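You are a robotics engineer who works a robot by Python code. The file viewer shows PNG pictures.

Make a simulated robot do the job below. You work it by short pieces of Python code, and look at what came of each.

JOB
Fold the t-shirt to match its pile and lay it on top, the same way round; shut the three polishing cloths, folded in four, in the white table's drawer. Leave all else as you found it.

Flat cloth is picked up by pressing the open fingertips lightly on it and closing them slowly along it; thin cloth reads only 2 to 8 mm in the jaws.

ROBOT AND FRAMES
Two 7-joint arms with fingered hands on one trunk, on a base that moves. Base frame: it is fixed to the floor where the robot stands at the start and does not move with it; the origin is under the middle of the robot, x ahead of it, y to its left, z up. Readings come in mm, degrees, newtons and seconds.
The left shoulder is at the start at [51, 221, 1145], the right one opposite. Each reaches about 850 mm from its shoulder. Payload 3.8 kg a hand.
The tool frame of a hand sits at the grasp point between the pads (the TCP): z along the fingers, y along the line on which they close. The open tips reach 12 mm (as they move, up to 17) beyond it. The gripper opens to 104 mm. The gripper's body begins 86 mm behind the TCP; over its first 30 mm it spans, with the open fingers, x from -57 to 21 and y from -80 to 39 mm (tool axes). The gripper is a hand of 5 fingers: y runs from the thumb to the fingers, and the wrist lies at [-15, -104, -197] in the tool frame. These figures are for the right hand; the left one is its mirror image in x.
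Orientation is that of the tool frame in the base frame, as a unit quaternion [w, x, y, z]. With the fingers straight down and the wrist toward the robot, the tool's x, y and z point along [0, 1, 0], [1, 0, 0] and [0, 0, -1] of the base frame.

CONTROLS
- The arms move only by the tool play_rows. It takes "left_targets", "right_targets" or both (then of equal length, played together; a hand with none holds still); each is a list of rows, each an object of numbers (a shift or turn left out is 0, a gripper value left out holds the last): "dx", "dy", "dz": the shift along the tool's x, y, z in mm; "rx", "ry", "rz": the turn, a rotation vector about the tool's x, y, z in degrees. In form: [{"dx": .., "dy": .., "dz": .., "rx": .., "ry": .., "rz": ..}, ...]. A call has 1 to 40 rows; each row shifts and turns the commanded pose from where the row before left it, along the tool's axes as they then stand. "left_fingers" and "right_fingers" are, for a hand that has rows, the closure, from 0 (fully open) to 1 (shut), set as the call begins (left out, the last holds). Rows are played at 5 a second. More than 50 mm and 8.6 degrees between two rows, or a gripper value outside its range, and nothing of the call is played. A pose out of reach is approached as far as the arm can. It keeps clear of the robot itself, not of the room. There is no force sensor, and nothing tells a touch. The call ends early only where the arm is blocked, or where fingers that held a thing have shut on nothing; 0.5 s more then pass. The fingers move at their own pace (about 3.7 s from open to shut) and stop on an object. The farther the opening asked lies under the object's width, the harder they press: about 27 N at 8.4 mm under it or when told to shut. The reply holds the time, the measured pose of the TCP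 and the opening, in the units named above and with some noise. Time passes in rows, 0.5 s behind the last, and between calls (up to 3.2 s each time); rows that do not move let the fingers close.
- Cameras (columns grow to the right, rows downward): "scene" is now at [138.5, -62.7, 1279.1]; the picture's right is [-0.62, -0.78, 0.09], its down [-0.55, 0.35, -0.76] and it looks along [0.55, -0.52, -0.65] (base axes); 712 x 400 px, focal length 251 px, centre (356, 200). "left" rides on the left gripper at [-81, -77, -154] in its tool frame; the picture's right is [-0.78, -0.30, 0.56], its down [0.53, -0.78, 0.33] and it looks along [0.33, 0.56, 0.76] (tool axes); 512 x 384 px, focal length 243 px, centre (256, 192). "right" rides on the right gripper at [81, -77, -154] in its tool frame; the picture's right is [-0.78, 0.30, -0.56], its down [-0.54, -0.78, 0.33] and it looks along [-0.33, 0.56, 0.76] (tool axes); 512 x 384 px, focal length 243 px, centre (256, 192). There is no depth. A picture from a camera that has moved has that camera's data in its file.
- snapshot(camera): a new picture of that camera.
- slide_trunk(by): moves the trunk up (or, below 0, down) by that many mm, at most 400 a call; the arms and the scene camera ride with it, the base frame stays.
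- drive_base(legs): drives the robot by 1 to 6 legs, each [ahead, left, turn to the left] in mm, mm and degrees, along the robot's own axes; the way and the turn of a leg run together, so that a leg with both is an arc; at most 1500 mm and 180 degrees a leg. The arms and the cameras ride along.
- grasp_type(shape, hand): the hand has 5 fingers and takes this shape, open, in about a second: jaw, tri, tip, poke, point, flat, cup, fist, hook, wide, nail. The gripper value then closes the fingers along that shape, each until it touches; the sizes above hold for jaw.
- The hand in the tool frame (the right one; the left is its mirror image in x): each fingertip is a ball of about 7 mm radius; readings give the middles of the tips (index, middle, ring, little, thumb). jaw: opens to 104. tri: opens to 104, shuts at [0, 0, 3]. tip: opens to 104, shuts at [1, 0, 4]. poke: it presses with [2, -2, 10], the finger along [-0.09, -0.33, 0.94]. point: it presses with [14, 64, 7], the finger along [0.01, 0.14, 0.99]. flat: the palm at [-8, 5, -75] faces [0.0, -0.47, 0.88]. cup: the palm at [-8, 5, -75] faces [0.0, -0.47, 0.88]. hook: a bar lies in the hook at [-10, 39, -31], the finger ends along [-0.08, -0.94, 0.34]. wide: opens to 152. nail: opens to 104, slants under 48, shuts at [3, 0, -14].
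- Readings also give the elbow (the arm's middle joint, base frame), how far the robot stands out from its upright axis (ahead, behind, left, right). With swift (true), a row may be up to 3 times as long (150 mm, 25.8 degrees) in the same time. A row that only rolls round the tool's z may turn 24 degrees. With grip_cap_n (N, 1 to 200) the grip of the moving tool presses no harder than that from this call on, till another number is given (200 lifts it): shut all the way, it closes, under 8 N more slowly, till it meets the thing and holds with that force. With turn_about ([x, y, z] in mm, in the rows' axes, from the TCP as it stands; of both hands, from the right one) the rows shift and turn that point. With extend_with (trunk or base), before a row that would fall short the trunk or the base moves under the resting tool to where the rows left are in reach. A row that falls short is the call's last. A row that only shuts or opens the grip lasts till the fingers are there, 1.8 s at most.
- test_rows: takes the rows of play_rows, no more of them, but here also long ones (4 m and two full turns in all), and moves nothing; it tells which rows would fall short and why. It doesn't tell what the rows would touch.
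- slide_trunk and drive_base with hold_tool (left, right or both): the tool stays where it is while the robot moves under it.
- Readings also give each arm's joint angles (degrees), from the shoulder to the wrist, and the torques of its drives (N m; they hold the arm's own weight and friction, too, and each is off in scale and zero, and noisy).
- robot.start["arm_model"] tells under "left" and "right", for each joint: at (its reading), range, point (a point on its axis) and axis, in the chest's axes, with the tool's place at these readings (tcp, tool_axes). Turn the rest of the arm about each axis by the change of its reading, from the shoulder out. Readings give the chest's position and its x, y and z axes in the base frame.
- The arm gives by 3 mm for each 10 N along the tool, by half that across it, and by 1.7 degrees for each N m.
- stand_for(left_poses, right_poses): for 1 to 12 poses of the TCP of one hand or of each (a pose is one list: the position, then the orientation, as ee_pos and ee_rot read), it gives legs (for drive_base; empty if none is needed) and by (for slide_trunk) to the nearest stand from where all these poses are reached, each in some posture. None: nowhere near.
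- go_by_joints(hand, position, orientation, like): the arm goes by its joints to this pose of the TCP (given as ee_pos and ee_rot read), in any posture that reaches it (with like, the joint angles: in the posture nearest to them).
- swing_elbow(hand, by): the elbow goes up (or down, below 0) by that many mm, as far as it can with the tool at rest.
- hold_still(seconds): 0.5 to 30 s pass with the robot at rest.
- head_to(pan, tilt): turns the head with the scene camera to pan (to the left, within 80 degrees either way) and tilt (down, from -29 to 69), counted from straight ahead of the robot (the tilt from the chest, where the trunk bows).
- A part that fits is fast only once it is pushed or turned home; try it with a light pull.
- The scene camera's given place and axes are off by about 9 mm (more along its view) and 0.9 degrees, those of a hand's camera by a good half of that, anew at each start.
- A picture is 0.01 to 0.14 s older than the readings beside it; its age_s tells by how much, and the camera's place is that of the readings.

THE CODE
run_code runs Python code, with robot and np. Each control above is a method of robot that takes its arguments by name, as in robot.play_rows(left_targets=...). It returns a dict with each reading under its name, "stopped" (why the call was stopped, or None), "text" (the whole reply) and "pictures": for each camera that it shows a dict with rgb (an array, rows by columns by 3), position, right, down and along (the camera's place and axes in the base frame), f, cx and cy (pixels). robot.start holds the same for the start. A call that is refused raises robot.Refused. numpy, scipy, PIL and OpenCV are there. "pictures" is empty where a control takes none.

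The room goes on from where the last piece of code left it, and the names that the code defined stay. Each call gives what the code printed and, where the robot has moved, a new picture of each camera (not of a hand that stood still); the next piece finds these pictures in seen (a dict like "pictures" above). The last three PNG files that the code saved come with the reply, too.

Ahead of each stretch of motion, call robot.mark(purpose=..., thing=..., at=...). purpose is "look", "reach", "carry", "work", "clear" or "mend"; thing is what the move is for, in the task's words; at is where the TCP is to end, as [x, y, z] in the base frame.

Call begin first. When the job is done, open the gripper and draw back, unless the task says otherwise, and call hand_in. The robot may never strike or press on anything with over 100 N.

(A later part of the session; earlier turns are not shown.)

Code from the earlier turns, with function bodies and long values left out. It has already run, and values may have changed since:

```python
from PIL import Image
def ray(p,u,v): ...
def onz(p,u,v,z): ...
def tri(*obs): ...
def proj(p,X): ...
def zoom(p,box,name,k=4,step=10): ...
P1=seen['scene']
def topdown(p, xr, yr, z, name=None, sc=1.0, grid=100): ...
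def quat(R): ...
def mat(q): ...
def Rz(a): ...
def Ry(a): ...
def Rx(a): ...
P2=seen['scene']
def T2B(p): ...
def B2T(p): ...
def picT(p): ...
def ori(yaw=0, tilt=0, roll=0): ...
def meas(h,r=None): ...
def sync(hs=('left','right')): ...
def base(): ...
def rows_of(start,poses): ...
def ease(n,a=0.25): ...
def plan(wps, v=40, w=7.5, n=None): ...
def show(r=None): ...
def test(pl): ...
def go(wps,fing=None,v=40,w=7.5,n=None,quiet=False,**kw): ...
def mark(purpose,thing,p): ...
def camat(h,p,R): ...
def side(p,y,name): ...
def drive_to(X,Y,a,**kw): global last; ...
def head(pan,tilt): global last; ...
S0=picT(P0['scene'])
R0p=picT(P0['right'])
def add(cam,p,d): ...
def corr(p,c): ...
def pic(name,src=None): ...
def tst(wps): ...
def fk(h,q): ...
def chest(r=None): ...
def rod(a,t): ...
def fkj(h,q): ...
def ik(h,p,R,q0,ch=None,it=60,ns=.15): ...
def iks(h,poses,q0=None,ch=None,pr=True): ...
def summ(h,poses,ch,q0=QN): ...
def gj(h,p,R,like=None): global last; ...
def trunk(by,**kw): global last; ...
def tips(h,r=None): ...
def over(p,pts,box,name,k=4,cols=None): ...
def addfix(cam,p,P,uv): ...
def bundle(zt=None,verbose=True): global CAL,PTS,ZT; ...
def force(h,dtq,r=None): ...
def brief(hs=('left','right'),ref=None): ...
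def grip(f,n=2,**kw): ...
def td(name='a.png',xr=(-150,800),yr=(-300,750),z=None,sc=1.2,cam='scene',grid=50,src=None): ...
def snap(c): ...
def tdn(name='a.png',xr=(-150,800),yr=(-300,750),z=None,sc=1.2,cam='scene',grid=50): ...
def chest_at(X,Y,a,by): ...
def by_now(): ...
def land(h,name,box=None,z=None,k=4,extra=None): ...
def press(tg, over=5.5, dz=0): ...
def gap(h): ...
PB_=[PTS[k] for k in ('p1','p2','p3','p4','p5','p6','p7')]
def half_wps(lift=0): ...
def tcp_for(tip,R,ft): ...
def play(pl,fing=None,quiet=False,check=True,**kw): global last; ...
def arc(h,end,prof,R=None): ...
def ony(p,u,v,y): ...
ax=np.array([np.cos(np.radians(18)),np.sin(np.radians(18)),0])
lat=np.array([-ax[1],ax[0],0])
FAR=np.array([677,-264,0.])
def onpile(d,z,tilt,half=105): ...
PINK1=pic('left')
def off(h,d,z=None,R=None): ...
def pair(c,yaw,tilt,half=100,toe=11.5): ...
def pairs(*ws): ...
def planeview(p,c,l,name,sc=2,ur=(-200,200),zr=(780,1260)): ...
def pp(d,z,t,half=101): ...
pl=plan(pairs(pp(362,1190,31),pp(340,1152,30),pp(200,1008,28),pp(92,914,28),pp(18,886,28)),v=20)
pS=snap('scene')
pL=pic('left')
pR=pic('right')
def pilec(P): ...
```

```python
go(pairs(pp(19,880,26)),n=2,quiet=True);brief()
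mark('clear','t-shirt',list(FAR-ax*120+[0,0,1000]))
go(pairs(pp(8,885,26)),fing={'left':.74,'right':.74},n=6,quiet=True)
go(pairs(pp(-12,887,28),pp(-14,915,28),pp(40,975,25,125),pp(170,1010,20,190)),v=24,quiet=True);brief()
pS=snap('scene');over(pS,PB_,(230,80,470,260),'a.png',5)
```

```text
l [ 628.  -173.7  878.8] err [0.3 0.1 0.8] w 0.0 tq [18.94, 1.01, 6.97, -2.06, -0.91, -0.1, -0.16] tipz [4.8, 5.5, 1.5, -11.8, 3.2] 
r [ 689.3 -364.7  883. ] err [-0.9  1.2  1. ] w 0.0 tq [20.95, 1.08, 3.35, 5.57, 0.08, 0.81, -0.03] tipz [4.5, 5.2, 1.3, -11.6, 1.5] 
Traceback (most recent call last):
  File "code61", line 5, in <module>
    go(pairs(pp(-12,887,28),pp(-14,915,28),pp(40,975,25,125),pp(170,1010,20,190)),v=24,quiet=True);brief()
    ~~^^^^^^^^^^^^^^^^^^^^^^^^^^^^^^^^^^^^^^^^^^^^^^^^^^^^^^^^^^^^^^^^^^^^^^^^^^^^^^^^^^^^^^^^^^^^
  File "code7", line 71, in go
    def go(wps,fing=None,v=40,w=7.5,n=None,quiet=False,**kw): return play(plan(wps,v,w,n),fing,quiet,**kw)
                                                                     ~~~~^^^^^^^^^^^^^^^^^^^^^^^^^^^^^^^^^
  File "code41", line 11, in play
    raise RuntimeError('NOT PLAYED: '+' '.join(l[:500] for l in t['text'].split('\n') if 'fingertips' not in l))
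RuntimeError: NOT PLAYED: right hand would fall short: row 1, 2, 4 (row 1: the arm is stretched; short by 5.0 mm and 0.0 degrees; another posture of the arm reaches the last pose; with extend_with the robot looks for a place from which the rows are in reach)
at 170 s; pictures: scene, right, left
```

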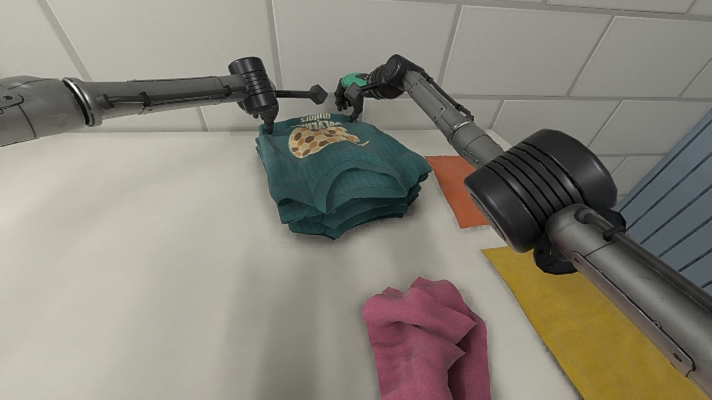

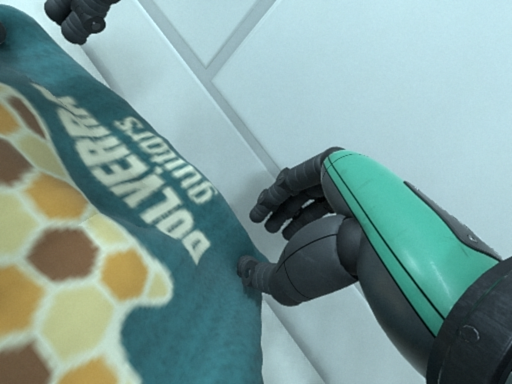

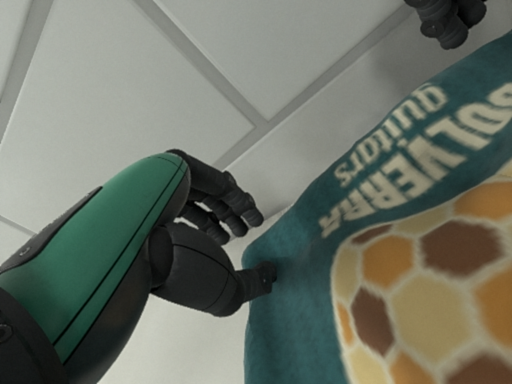

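```python
mark('clear','t-shirt',list(FAR-ax*200+[0,0,1010]))
go({'left':[pp(12,915,28)['left'],pp(70,965,26,120)['left'],([420,-60,1000],ori(0,15))],'right':[pp(14,915,28)['right'],pp(70,965,26,120)['right'],([440,-600,1010],ori(10,15))]},v=34,quiet=True);brief()
pS=snap('scene');over(pS,PB_,(230,80,470,260),'a.png',5)
s0=corr(S0,CAL['scene'])
print('floor line',onz(s0,520,237,0),onz(s0,470,200,0),'hose',B2T(onz(P2,533,194,20)),B2T(onz(P2,570,122,20)),'leg',B2T(onz(P2,513,155,0)))
```

```text
l [420.  -59.  999.7] err [ 0.   1.  -0.3] w 26.9 tq [12.98, -3.57, 9.19, -3.04, -0.87, 0.41, -0.08] tipz [4.8, 3.8, -0.4, -11.7, 3.0] 
r [ 440.1 -598.5 1010.3] err [0.1 1.5 0.3] w 27.9 tq [10.99, 6.41, 7.43, 1.21, -0.21, 0.92, -0.07] tipz [3.4, 4.7, 0.3, -12.0, 3.2] 
floor line [    7.3 -1737.8     0. ] [  461.7 -1694.4     0. ] hose [-187.4 -882.3   20. ] [  241.8 -1122.6    20. ] leg [  27.7 -807.     0. ]
at 175 s; pictures: scene, right, left, a.png
```

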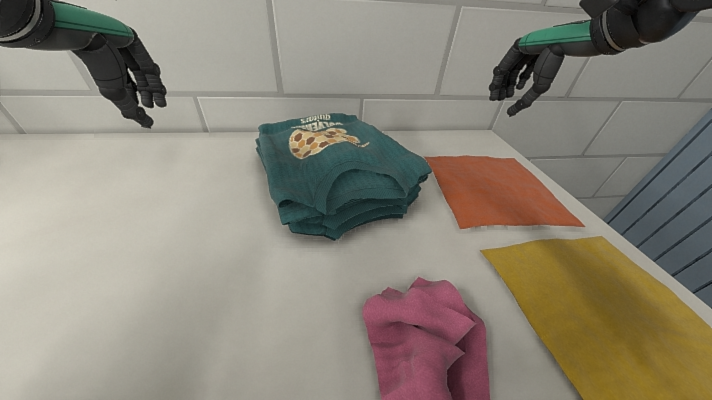

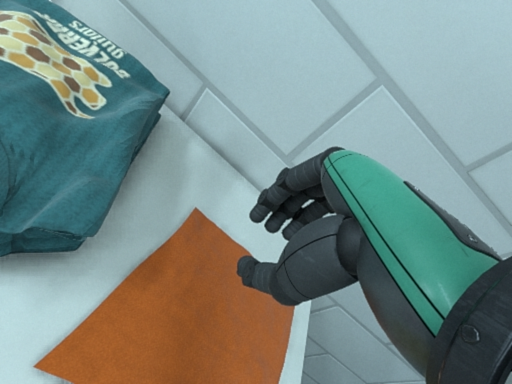

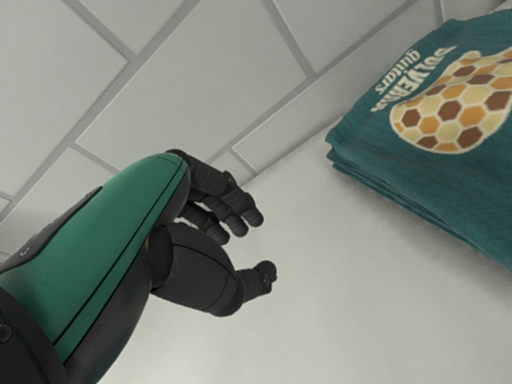

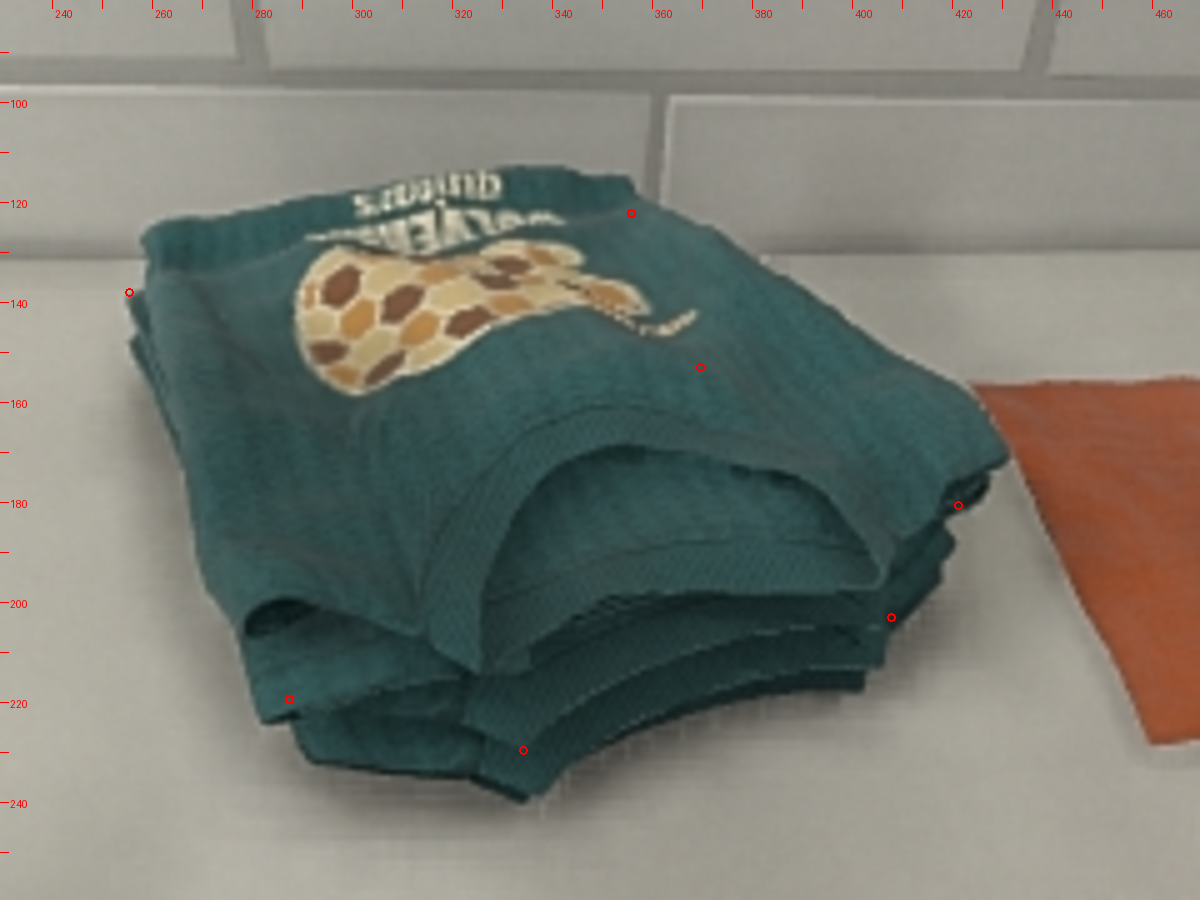

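```python
pL=pic('left');pR=pic('right');SH_S,SH_L,SH_R=pS,pL,pR
zoom(pL,(310,0,512,280),'a.png',4);zoom(pR,(0,0,200,270),'b.png',4)
for n,ob in (('farR',[(pS,356,115.5),(pR,169.5,92)]),('farL',[(pS,258,127),(pL,326,136)]),('tail',[(pS,369,142),(pR,94,117)]),('shR',[(pS,431.5,171),(pR,97,234)])):
    P,e=tri(*ob);print(n,pilec(P),e)
```

```text
farR [  10. -131.  877.] [2.7, 2.7]
farL [ -1. 121. 876.] [1.8, 1.8]
tail [175. -78. 889.] [4.1, 4.1]
shR [ 307. -145.  878.] [3.3, 3.3]
at 175 s; pictures: a.png, b.png
```

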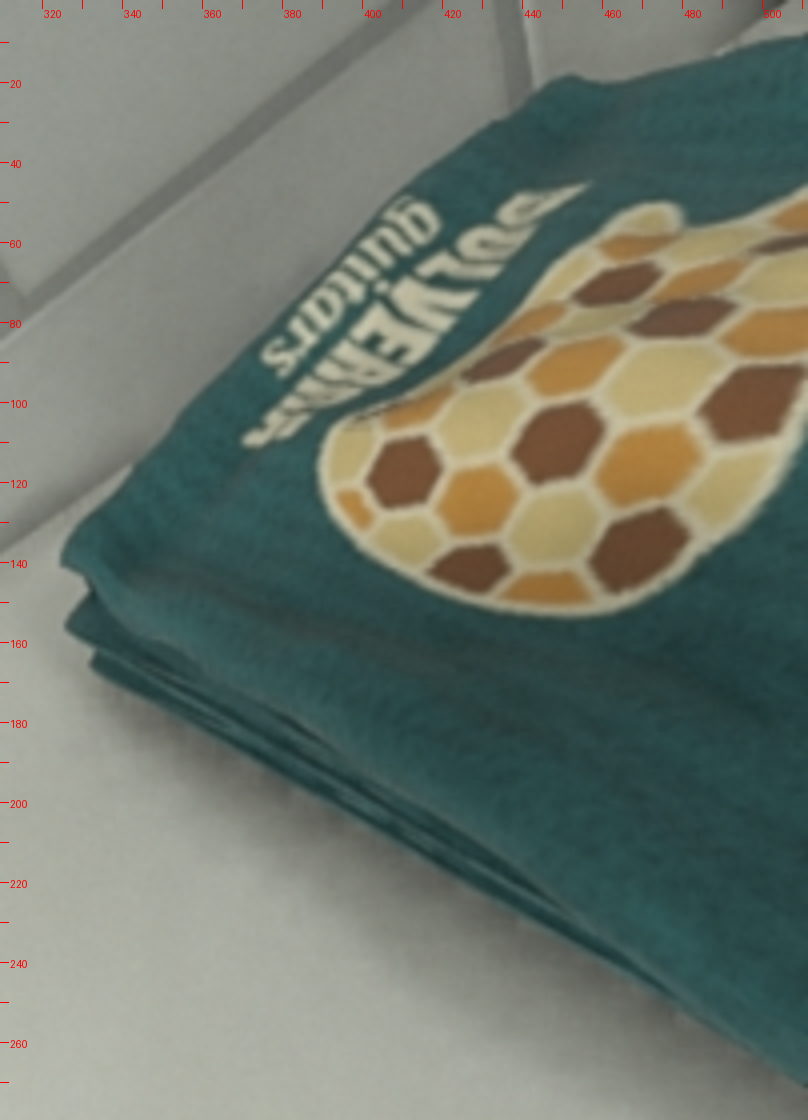

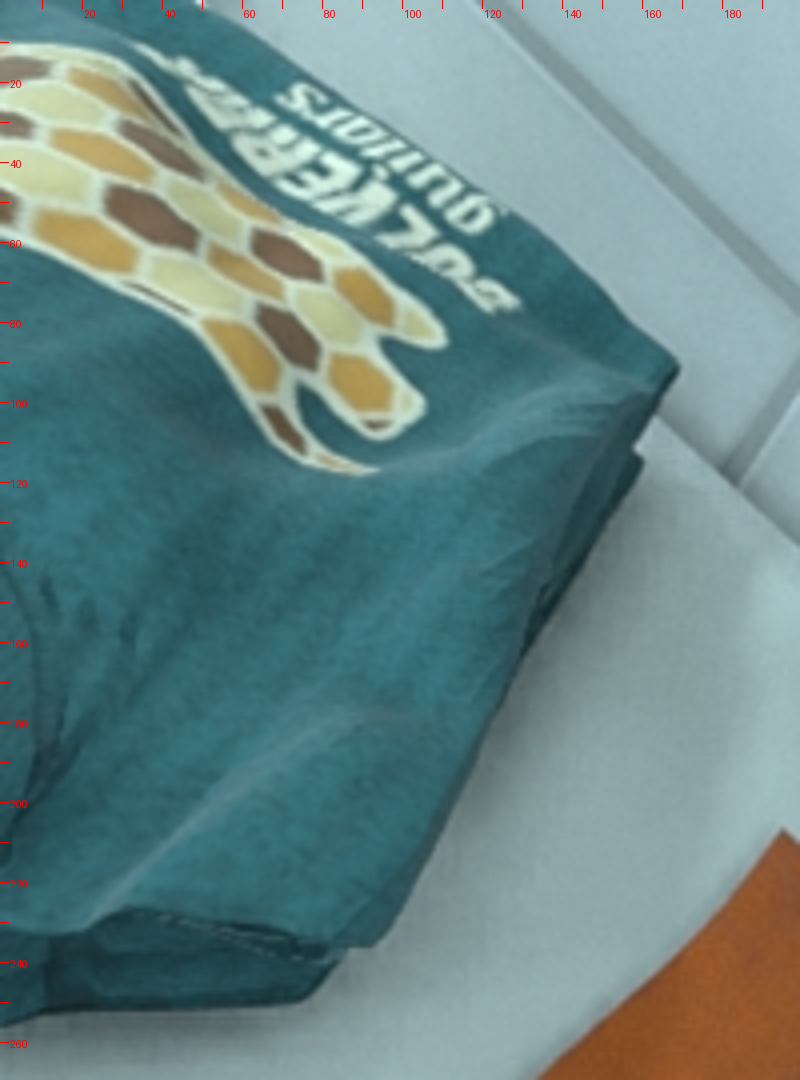

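```python
mark('look','polishing cloths',meas('right')[0])
head(-32,42)
pS=snap('scene');PINK2=pS
uv=proj(pS,[150,-390,820]);print(uv,pS['position'])
b=(int(uv[0])-110,int(uv[1])-110,int(uv[0])+110,int(uv[1])+120);zoom(pS,b,'a.png',5)
zoom(PINK1,(285,5,470,130),'b.png',7)
topdown(pS,(-50,650),(-900,-200),ZT+2,'c.png',1.4,50)
print('cord',B2T(onz(P2,517,240,0)),B2T(onz(P2,530,228,0)))
```

```text
[328.2 223.9] [  12.5 -305.8 1120.9]
cord [-424.7 -797.     0. ] [-359.5 -867.     0. ]
at 176 s; pictures: scene, a.png, b.png, c.png
```

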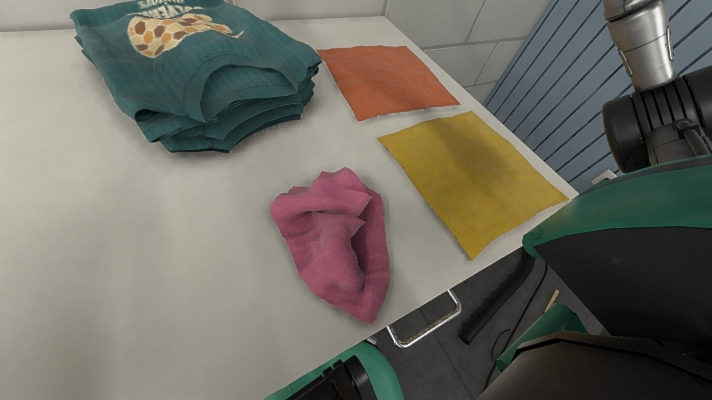

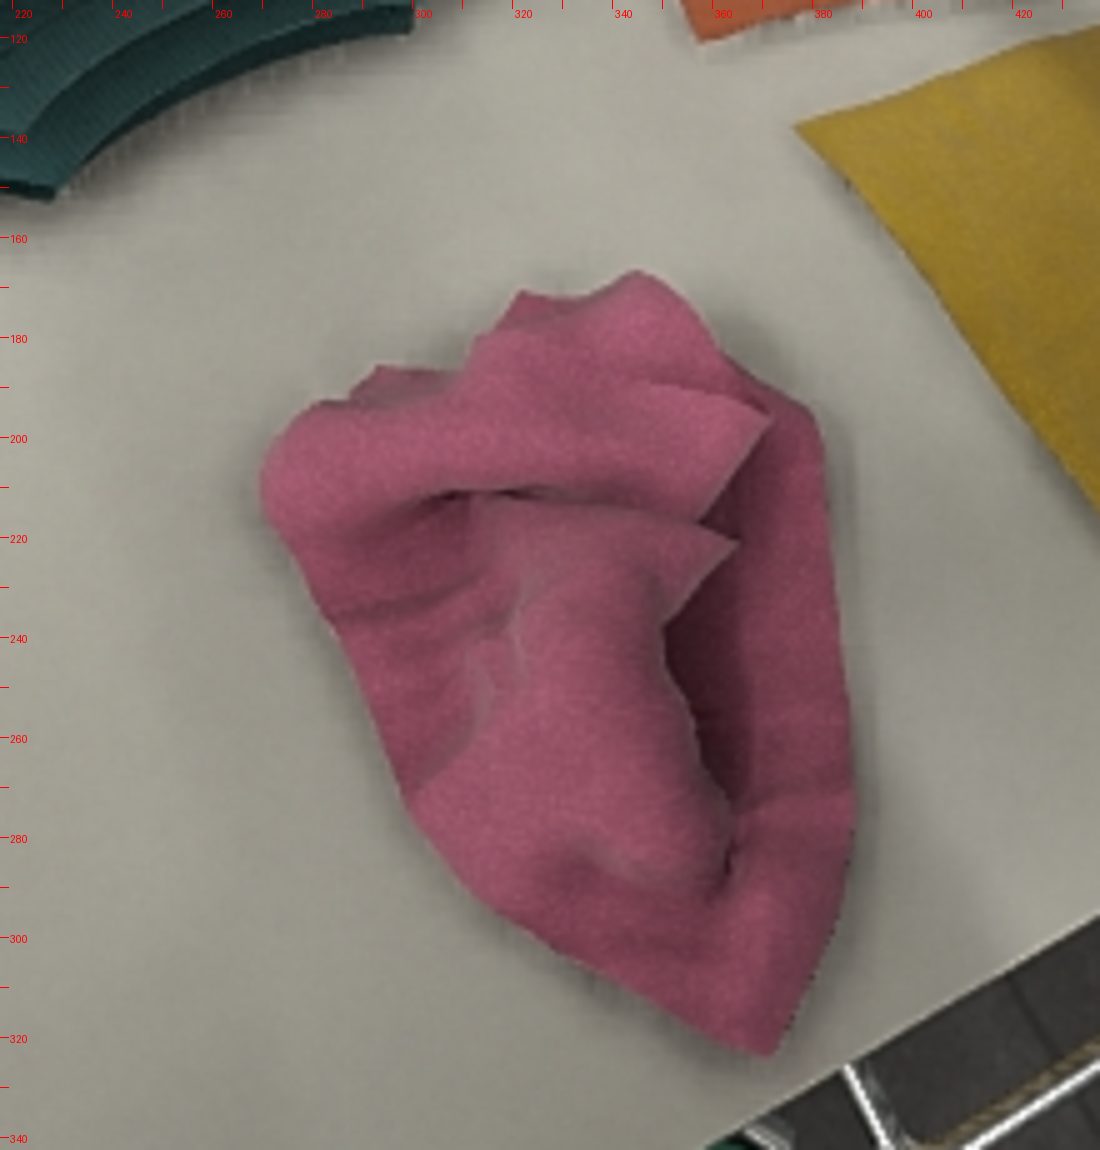

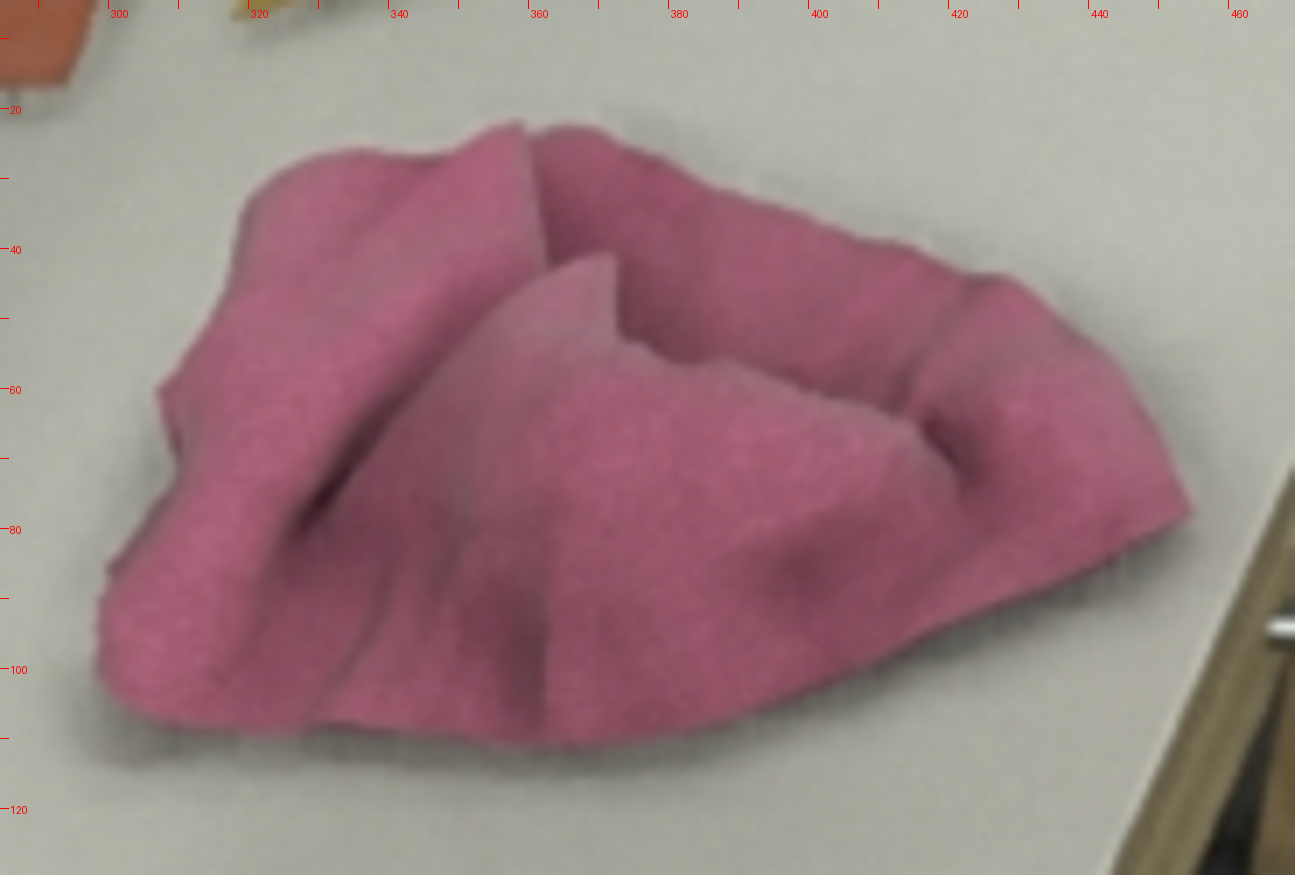

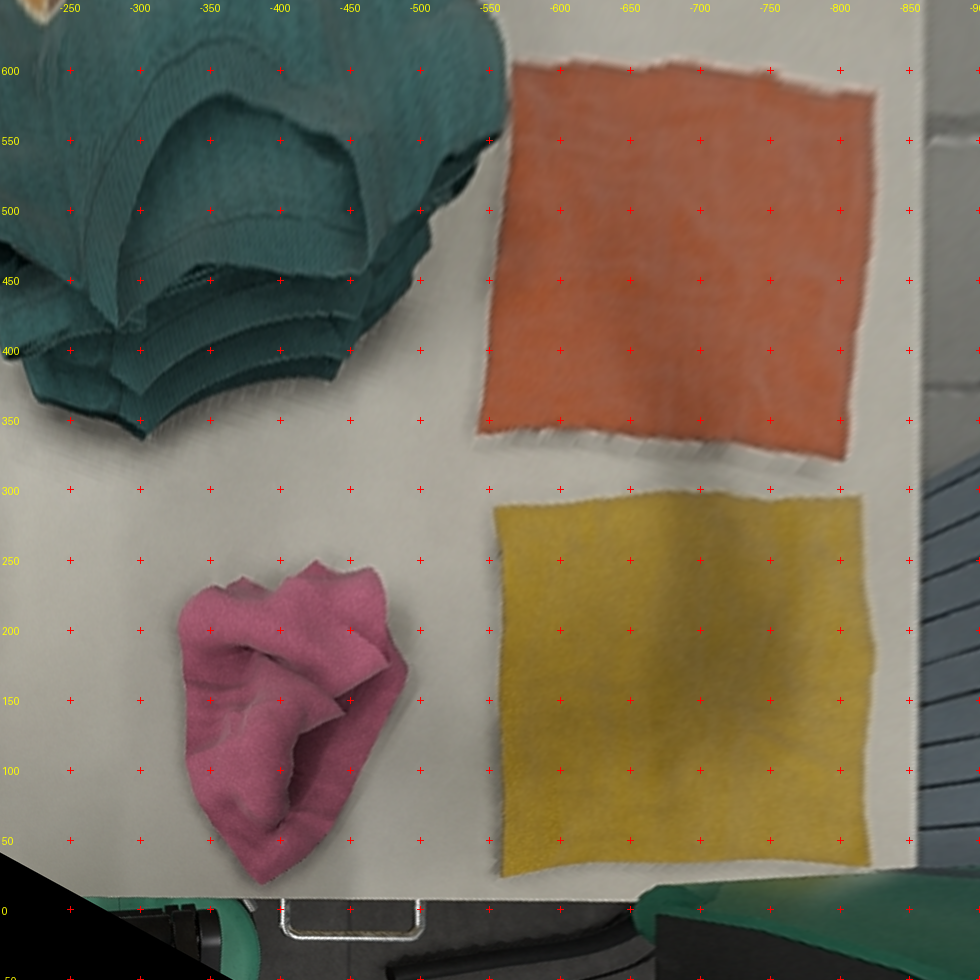

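```python
for n,a,b in (('tip',(371.5,323),(454.5,77.5)),('peak1',(371.3,195.5),(359,22)),('peak2',(365,220.5),(372,41)),('far1',(322,170.7),(307.3,61)),('far2',(293,185.7),(300,86)),('crease',(299.5,272),(361,111)),('rightedge',(388,272),(424,44))):
    print(n,tri((PINK2,*a),(PINK1,*b)))
zoom(PINK2,(370,270,490,360),'a.png',8)
zoom(PINK1,(440,0,512,140),'b.png',6)
zoom(corr(R0p,CAL['right']),(335,70,420,165),'c.png',10)
```

```text
tip (array([  18.5, -386. ,  807.5]), [0.5, 0.5])
peak1 (array([ 158.3, -459.2,  837.6]), [0.7, 0.7])
peak2 (array([ 133.8, -438.7,  820.9]), [0.4, 0.4])
far1 (array([ 247.8, -425.3,  804.8]), [0.9, 0.9])
far2 (array([ 236.2, -372.5,  805.1]), [0.7, 0.7])
crease (array([ 110. , -333.8,  804.2]), [0.1, 0.1])
rightedge (array([  62.1, -431.2,  816. ]), [2.4, 2.4])
at 176 s; pictures: a.png, b.png, c.png
```

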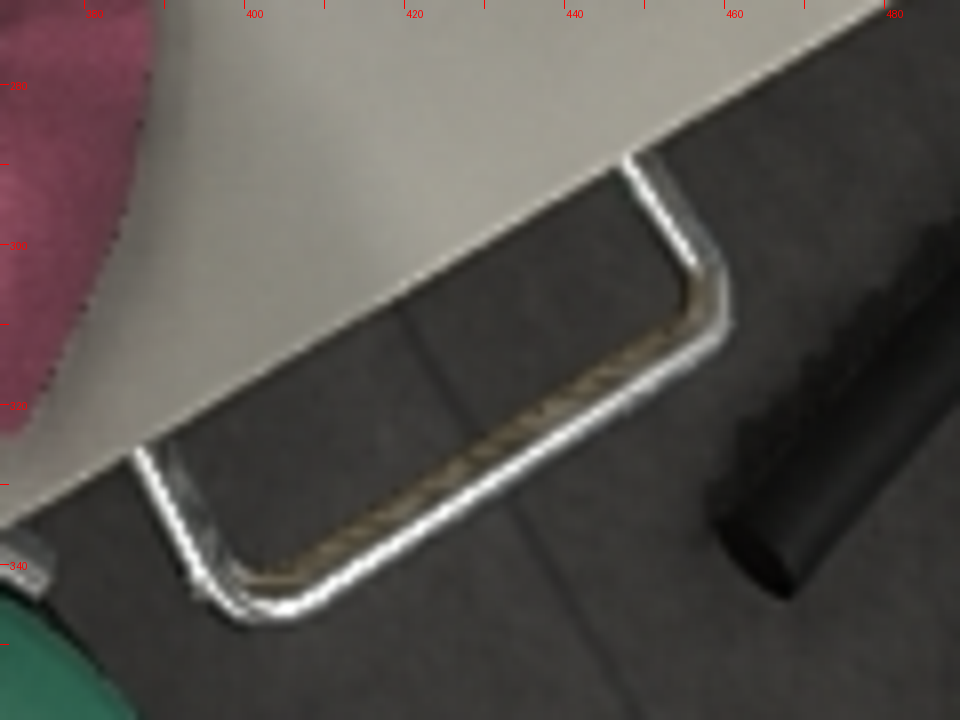

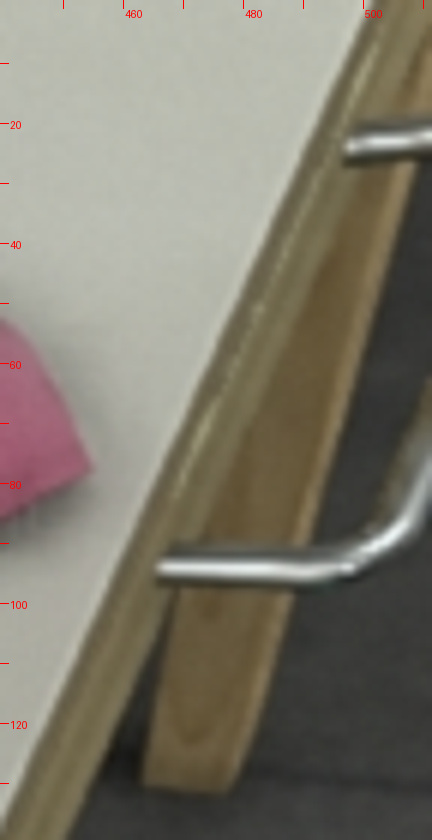

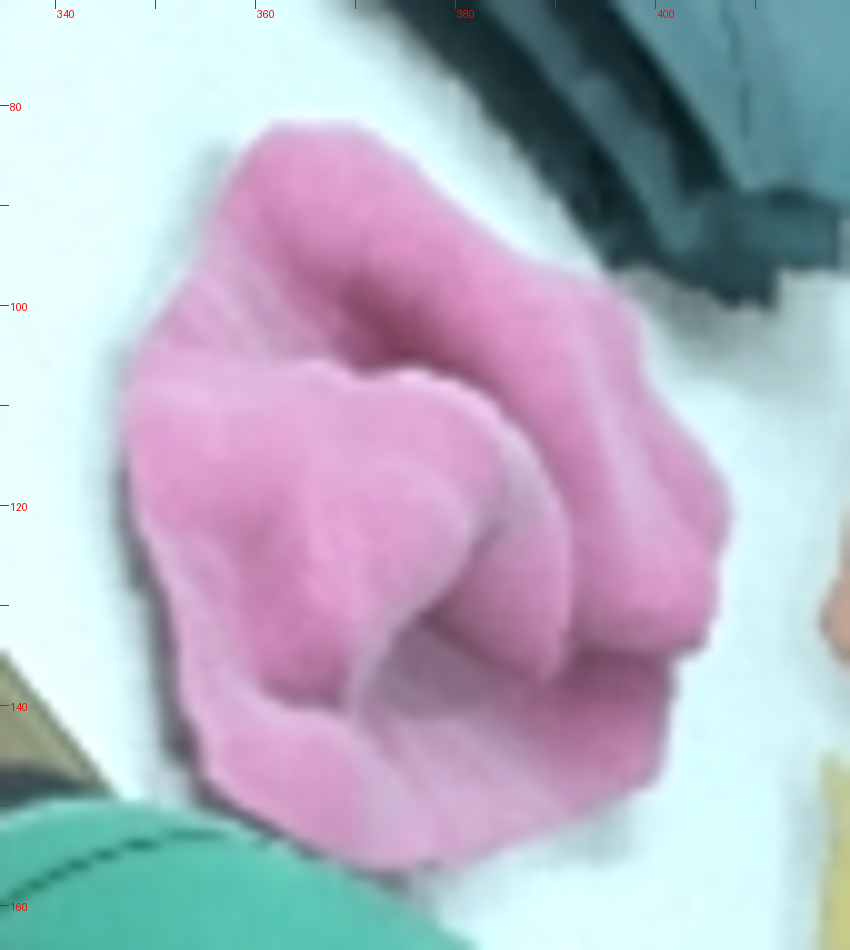

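```python
c1=camat('left',[58.1,34.2,847.3],ori(-85));c2=camat('right',[85.2,-62,834.6],ori(0,-35))
print('plug',onz(c1,467,86,10),onz(c1,498,72,10),onz(c2,208,327,10),onz(c2,195,345,10),'cord',onz(c2,175,383,0),onz(c2,262,340,0),onz(c1,415,58,0),onz(c1,385,65,0))
# base outline from the left picture at t=104 (robot at -224.2,262.5,18.1) and t=46
def rob(P,b): return Rz(-b[2])@(P-np.array([b[0],b[1],0]))
for z in (100,200,260):
    print(z,[rob(onz(c1,u,v,z),(-224.2,262.5,18.1)).round().tolist() for u,v in((415,295),(440,258),(510,238),(440,380),(404,287),(412,322))])
p1_=corr(P1,CAL['scene'])
print('handle',tri((PINK2,401,343),(PINK1,500,92)),onz(PINK2,458,308,735),onz(PINK2,401,343,735))
s0=corr(S0,CAL['scene']);print(tri((PINK2,400,342.5),(s0,379.7,203)),tri((PINK1,466,94.5),(s0,375.3,198.3)),tri((PINK1,497,24),(s0,404,191.3)))
```

```text
plug [-497.9 -514.6   10. ] [-587.4 -501.9   10. ] [-496.  -506.1   10. ] [-595.4 -502.9   10. ] cord [-802.6 -533.2   -0. ] [-457.1 -803.7    0. ] [-455.7 -778.4    0. ] [-357.2 -843.3    0. ]
100 [[161.0, -241.0, 100.0], [36.0, -276.0, 100.0], [-119.0, -217.0, 100.0], [265.0, -67.0, 100.0], [168.0, -273.0, 100.0], [220.0, -195.0, 100.0]]
200 [[158.0, -238.0, 200.0], [47.0, -269.0, 200.0], [-90.0, -216.0, 200.0], [251.0, -83.0, 200.0], [165.0, -266.0, 200.0], [211.0, -197.0, 200.0]]
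260 [[157.0, -236.0, 260.0], [54.0, -264.0, 260.0], [-73.0, -216.0, 260.0], [242.0, -93.0, 260.0], [162.0, -262.0, 260.0], [205.0, -198.0, 260.0]]
handle (array([ -22.4, -434.9,  717.5]), [0.8, 0.8]) [ -22.8 -536.5  735. ] [ -20.2 -429.1  735. ]
(array([ -19.1, -429.4,  726.2]), [1.6, 1.6]) (array([  11.9, -427.4,  721.8]), [0.7, 0.7]) (array([  11.3, -547.3,  723.1]), [0.2, 0.2])
at 176 s; pictures: none, as the robot has not moved
```

```python
mark('reach','pink polishing cloth',[42,-388,850])
drive_to(-335,-185,0)
trunk(175)
head(-8,48)
pl=plan({'left':[([130,120,1030],ori(-20,0))],'right':[([43,-388,852],ori(90))]});play(pl,fing={'left':.5,'right':.66})
pR=land('right','a.png',z=ZT+10)
```

```text
t 178.0 stopped None base [-334.9 -184.4   -0.2] chest [-276.4 -183.5 1032.2] bow 17.4 [-116.0, 341.0] out [660.0, 360.0, 510.0, 570.0]
left [282.5 -23.9 999.1] err [0. 0. 0.] 0.0deg w 26.9 q [139.1, 54.8, -102.2, 112.2, 68.0, -66.1, 60.6] tq [13.12, -3.36, 9.02, -3.01, -0.81, 0.26, -0.08] elb [ -70.4  258.3 1116. ]
right [ 267.  -563.1 1009.9] err [0. 0. 0.] 0.0deg w 27.9 q [75.2, 72.0, -25.4, 103.0, 72.8, -74.7, 14.9] tq [11.79, 5.99, 7.44, 1.31, -0.26, 0.83, -0.04] elb [-141.  -679.1  989. ]
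t 185.6 stopped None base [-334.8 -184.4   -0.2] chest [-342.3 -182.9 1219.9] bow 4.2 [-291.0, 166.0] out [530.0, 360.0, 580.0, 530.0]
left [ 127.5  120.1 1032. ] err [-2.5  0.1  2. ] 0.4deg w 50.0 q [63.5, 86.6, -56.5, 120.5, 80.2, -57.3, 16.7] tq [8.84, 3.46, 9.31, -0.2, -0.25, 0.76, -0.07] elb [-255.5  327.6 1210. ]
right [  41.4 -389.4  853.2] err [-1.6 -1.4  1.2] 0.3deg w 34.3 q [17.0, 55.0, -25.2, 109.6, 87.5, -75.3, -63.7] tq [10.04, 6.22, 6.18, 4.06, 0.6, 0.23, -0.05] elb [-239.7 -636.3 1050. ]
at 186 s; pictures: scene, right, left, a.png
```

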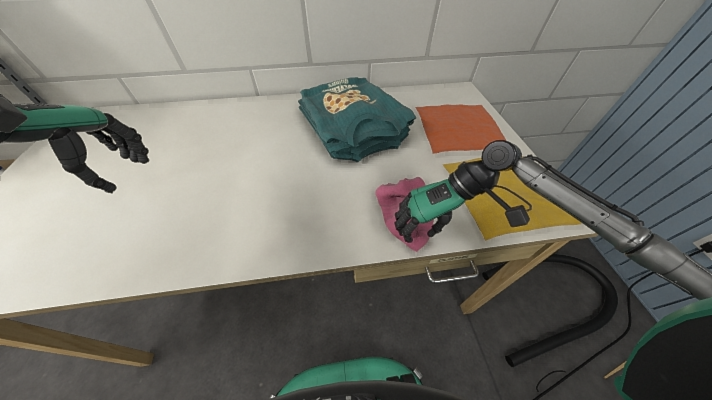

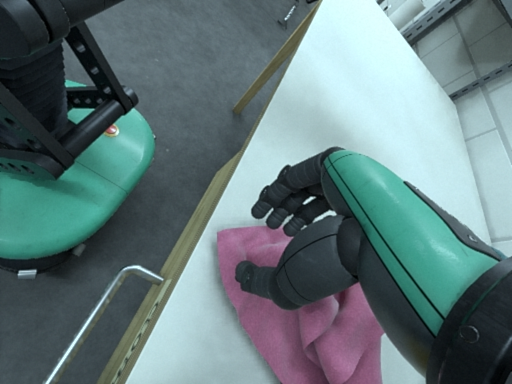

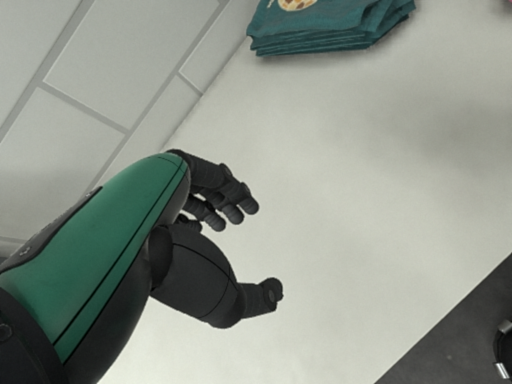

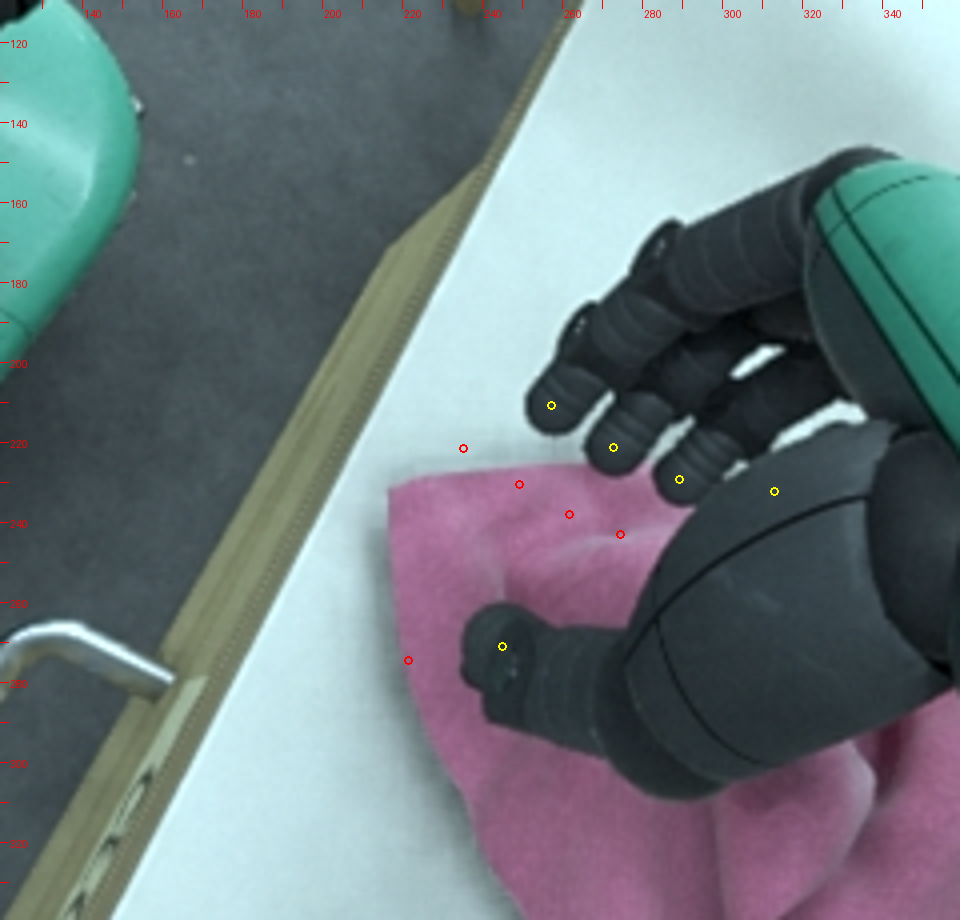

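```python
mark('work','pink polishing cloth',[50,-388,816])
press({'right':(50,-388,ori(90))},over=5.5,dz=-1)
grip({'right':1});brief(['right']);print(gap('right'))
zoom(snap('right'),(160,160,340,330),'b.png',4)
```

```text
pressed by {'right': np.float64(4.9)} {'right': np.float64(815.4)}
r [  49.6 -389.5  815. ] err [-0.4 -1.5  5.7] w 0.0 tq [5.77, 6.55, 3.58, 3.06, -0.06, 0.14, -0.12] tipz [2.9, 2.9, -0.7, -11.9, 2.2] 
([9.4, 14.3], 8.5)
at 190 s; pictures: scene, right, b.png
```

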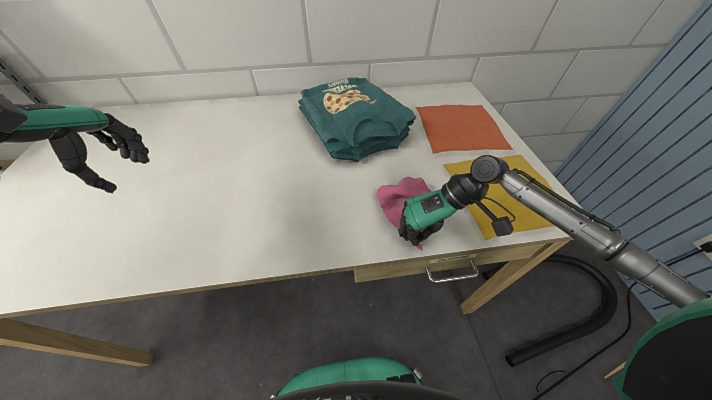

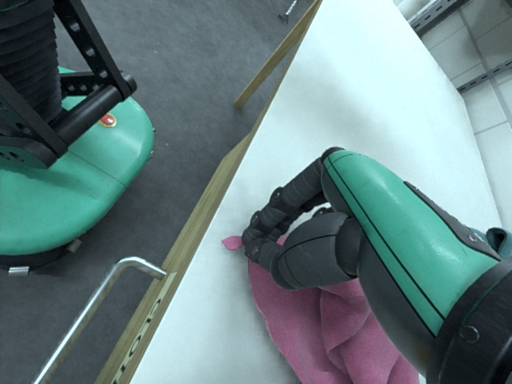

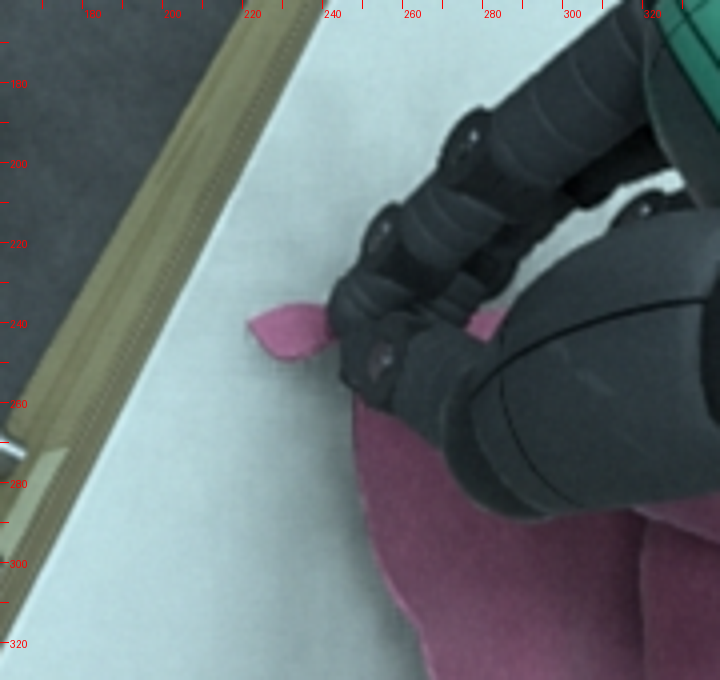

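```python
go({'right':[([52,-386,840],ori(90)),([70,-370,900],ori(88))]},v=16,quiet=True);brief(['right']);print(gap('right'))
zoom(snap('right'),(160,160,400,384),'b.png',4)
```

```text
r [  68.7 -371.5  901. ] err [-1.3 -1.5  1. ] w 0.0 tq [11.15, 5.47, 6.49, 4.24, 0.66, 0.32, 0.0] tipz [2.9, 2.9, -0.7, -11.9, 2.2] 
([9.4, 14.3], 8.5)
at 192 s; pictures: scene, right, b.png
```

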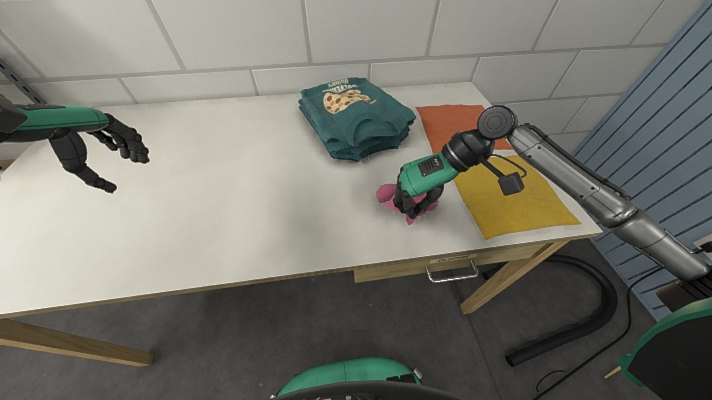

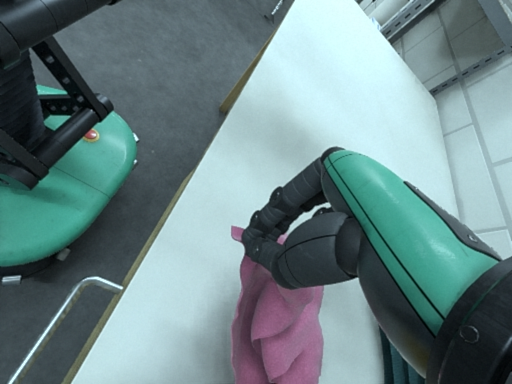

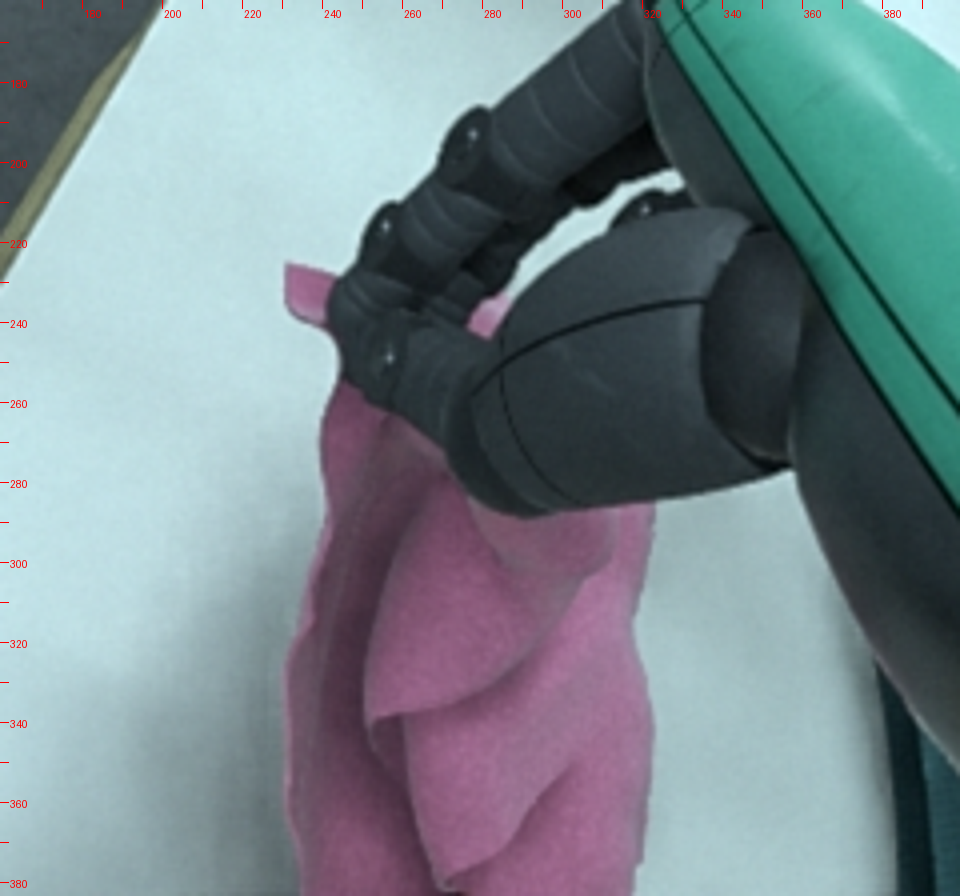

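```python
mark('carry','pink polishing cloth',[210,-170,1190])
go({'right':[([130,-320,1040],ori(80,10)),([210,-170,1190],ori(65,25))]},v=26,quiet=True);brief(['right']);print(gap('right'))
head(-3,28)
pS=snap('scene');uv=proj(pS,[210,-170,1010]);print(uv)
zoom(pS,(int(uv[0])-90,int(uv[1])-130,int(uv[0])+90,int(uv[1])+120),'a.png',4)
pL=snap('left');Image.fromarray(pL['rgb']).save('b.png')
```

```text
r [ 208.5 -169.7 1190.8] err [-1.5  0.3  0.8] w 0.0 tq [16.68, 0.15, 5.99, 4.13, 0.18, 1.06, -0.02] tipz [2.9, 2.9, -0.7, -11.9, 2.1] 
([8.7, 12.9], 6.9)
[328.6 240.1]
at 199 s; pictures: scene, right, a.png, b.png
```

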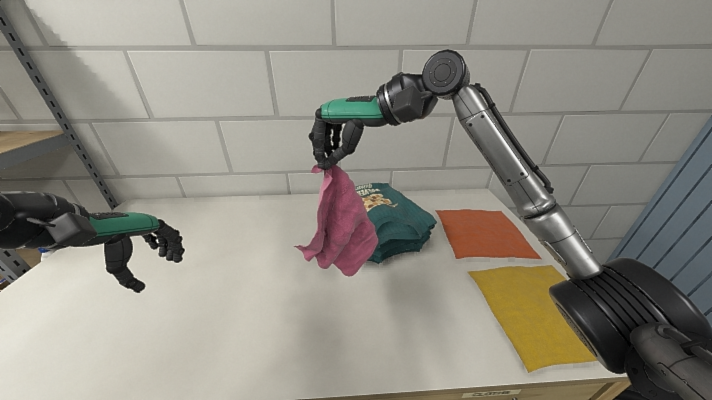

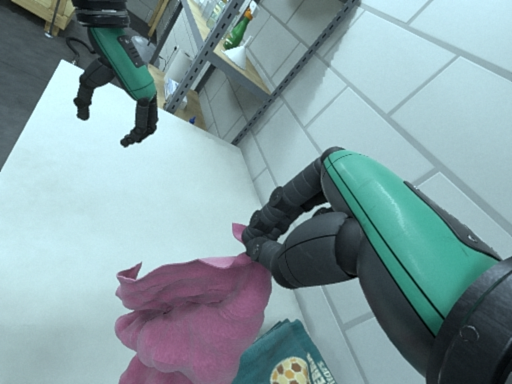

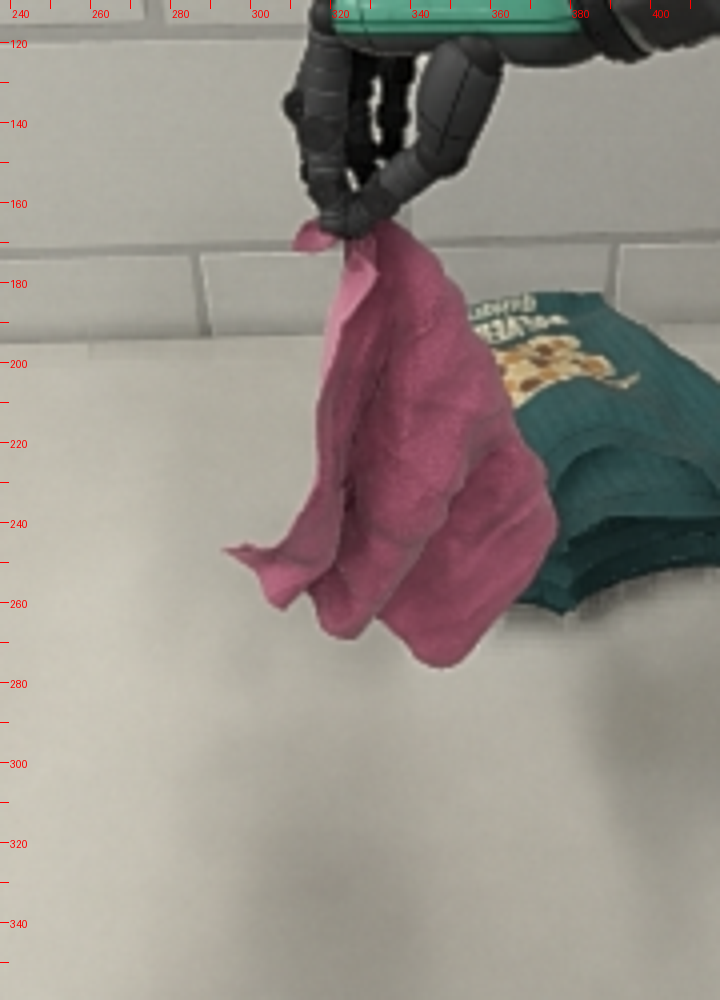

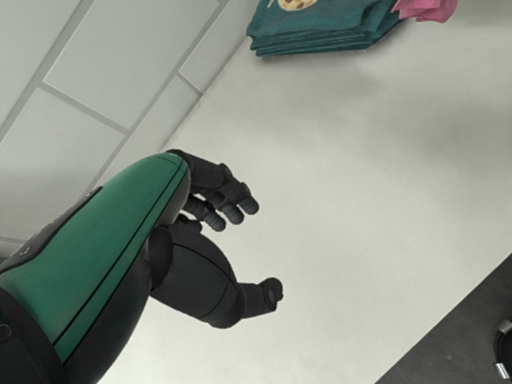

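```python
pS=snap('scene');pR=snap('right')
zoom(pS,(280,150,390,290),'a.png',7);zoom(pR,(100,210,290,384),'b.png',6)
print(tri((pS,293,246.5),(pR,141,263)))
```

```text
(array([ 190.4,  -98.9, 1015.2]), [0.9, 0.9])
at 200 s; pictures: a.png, b.png
```

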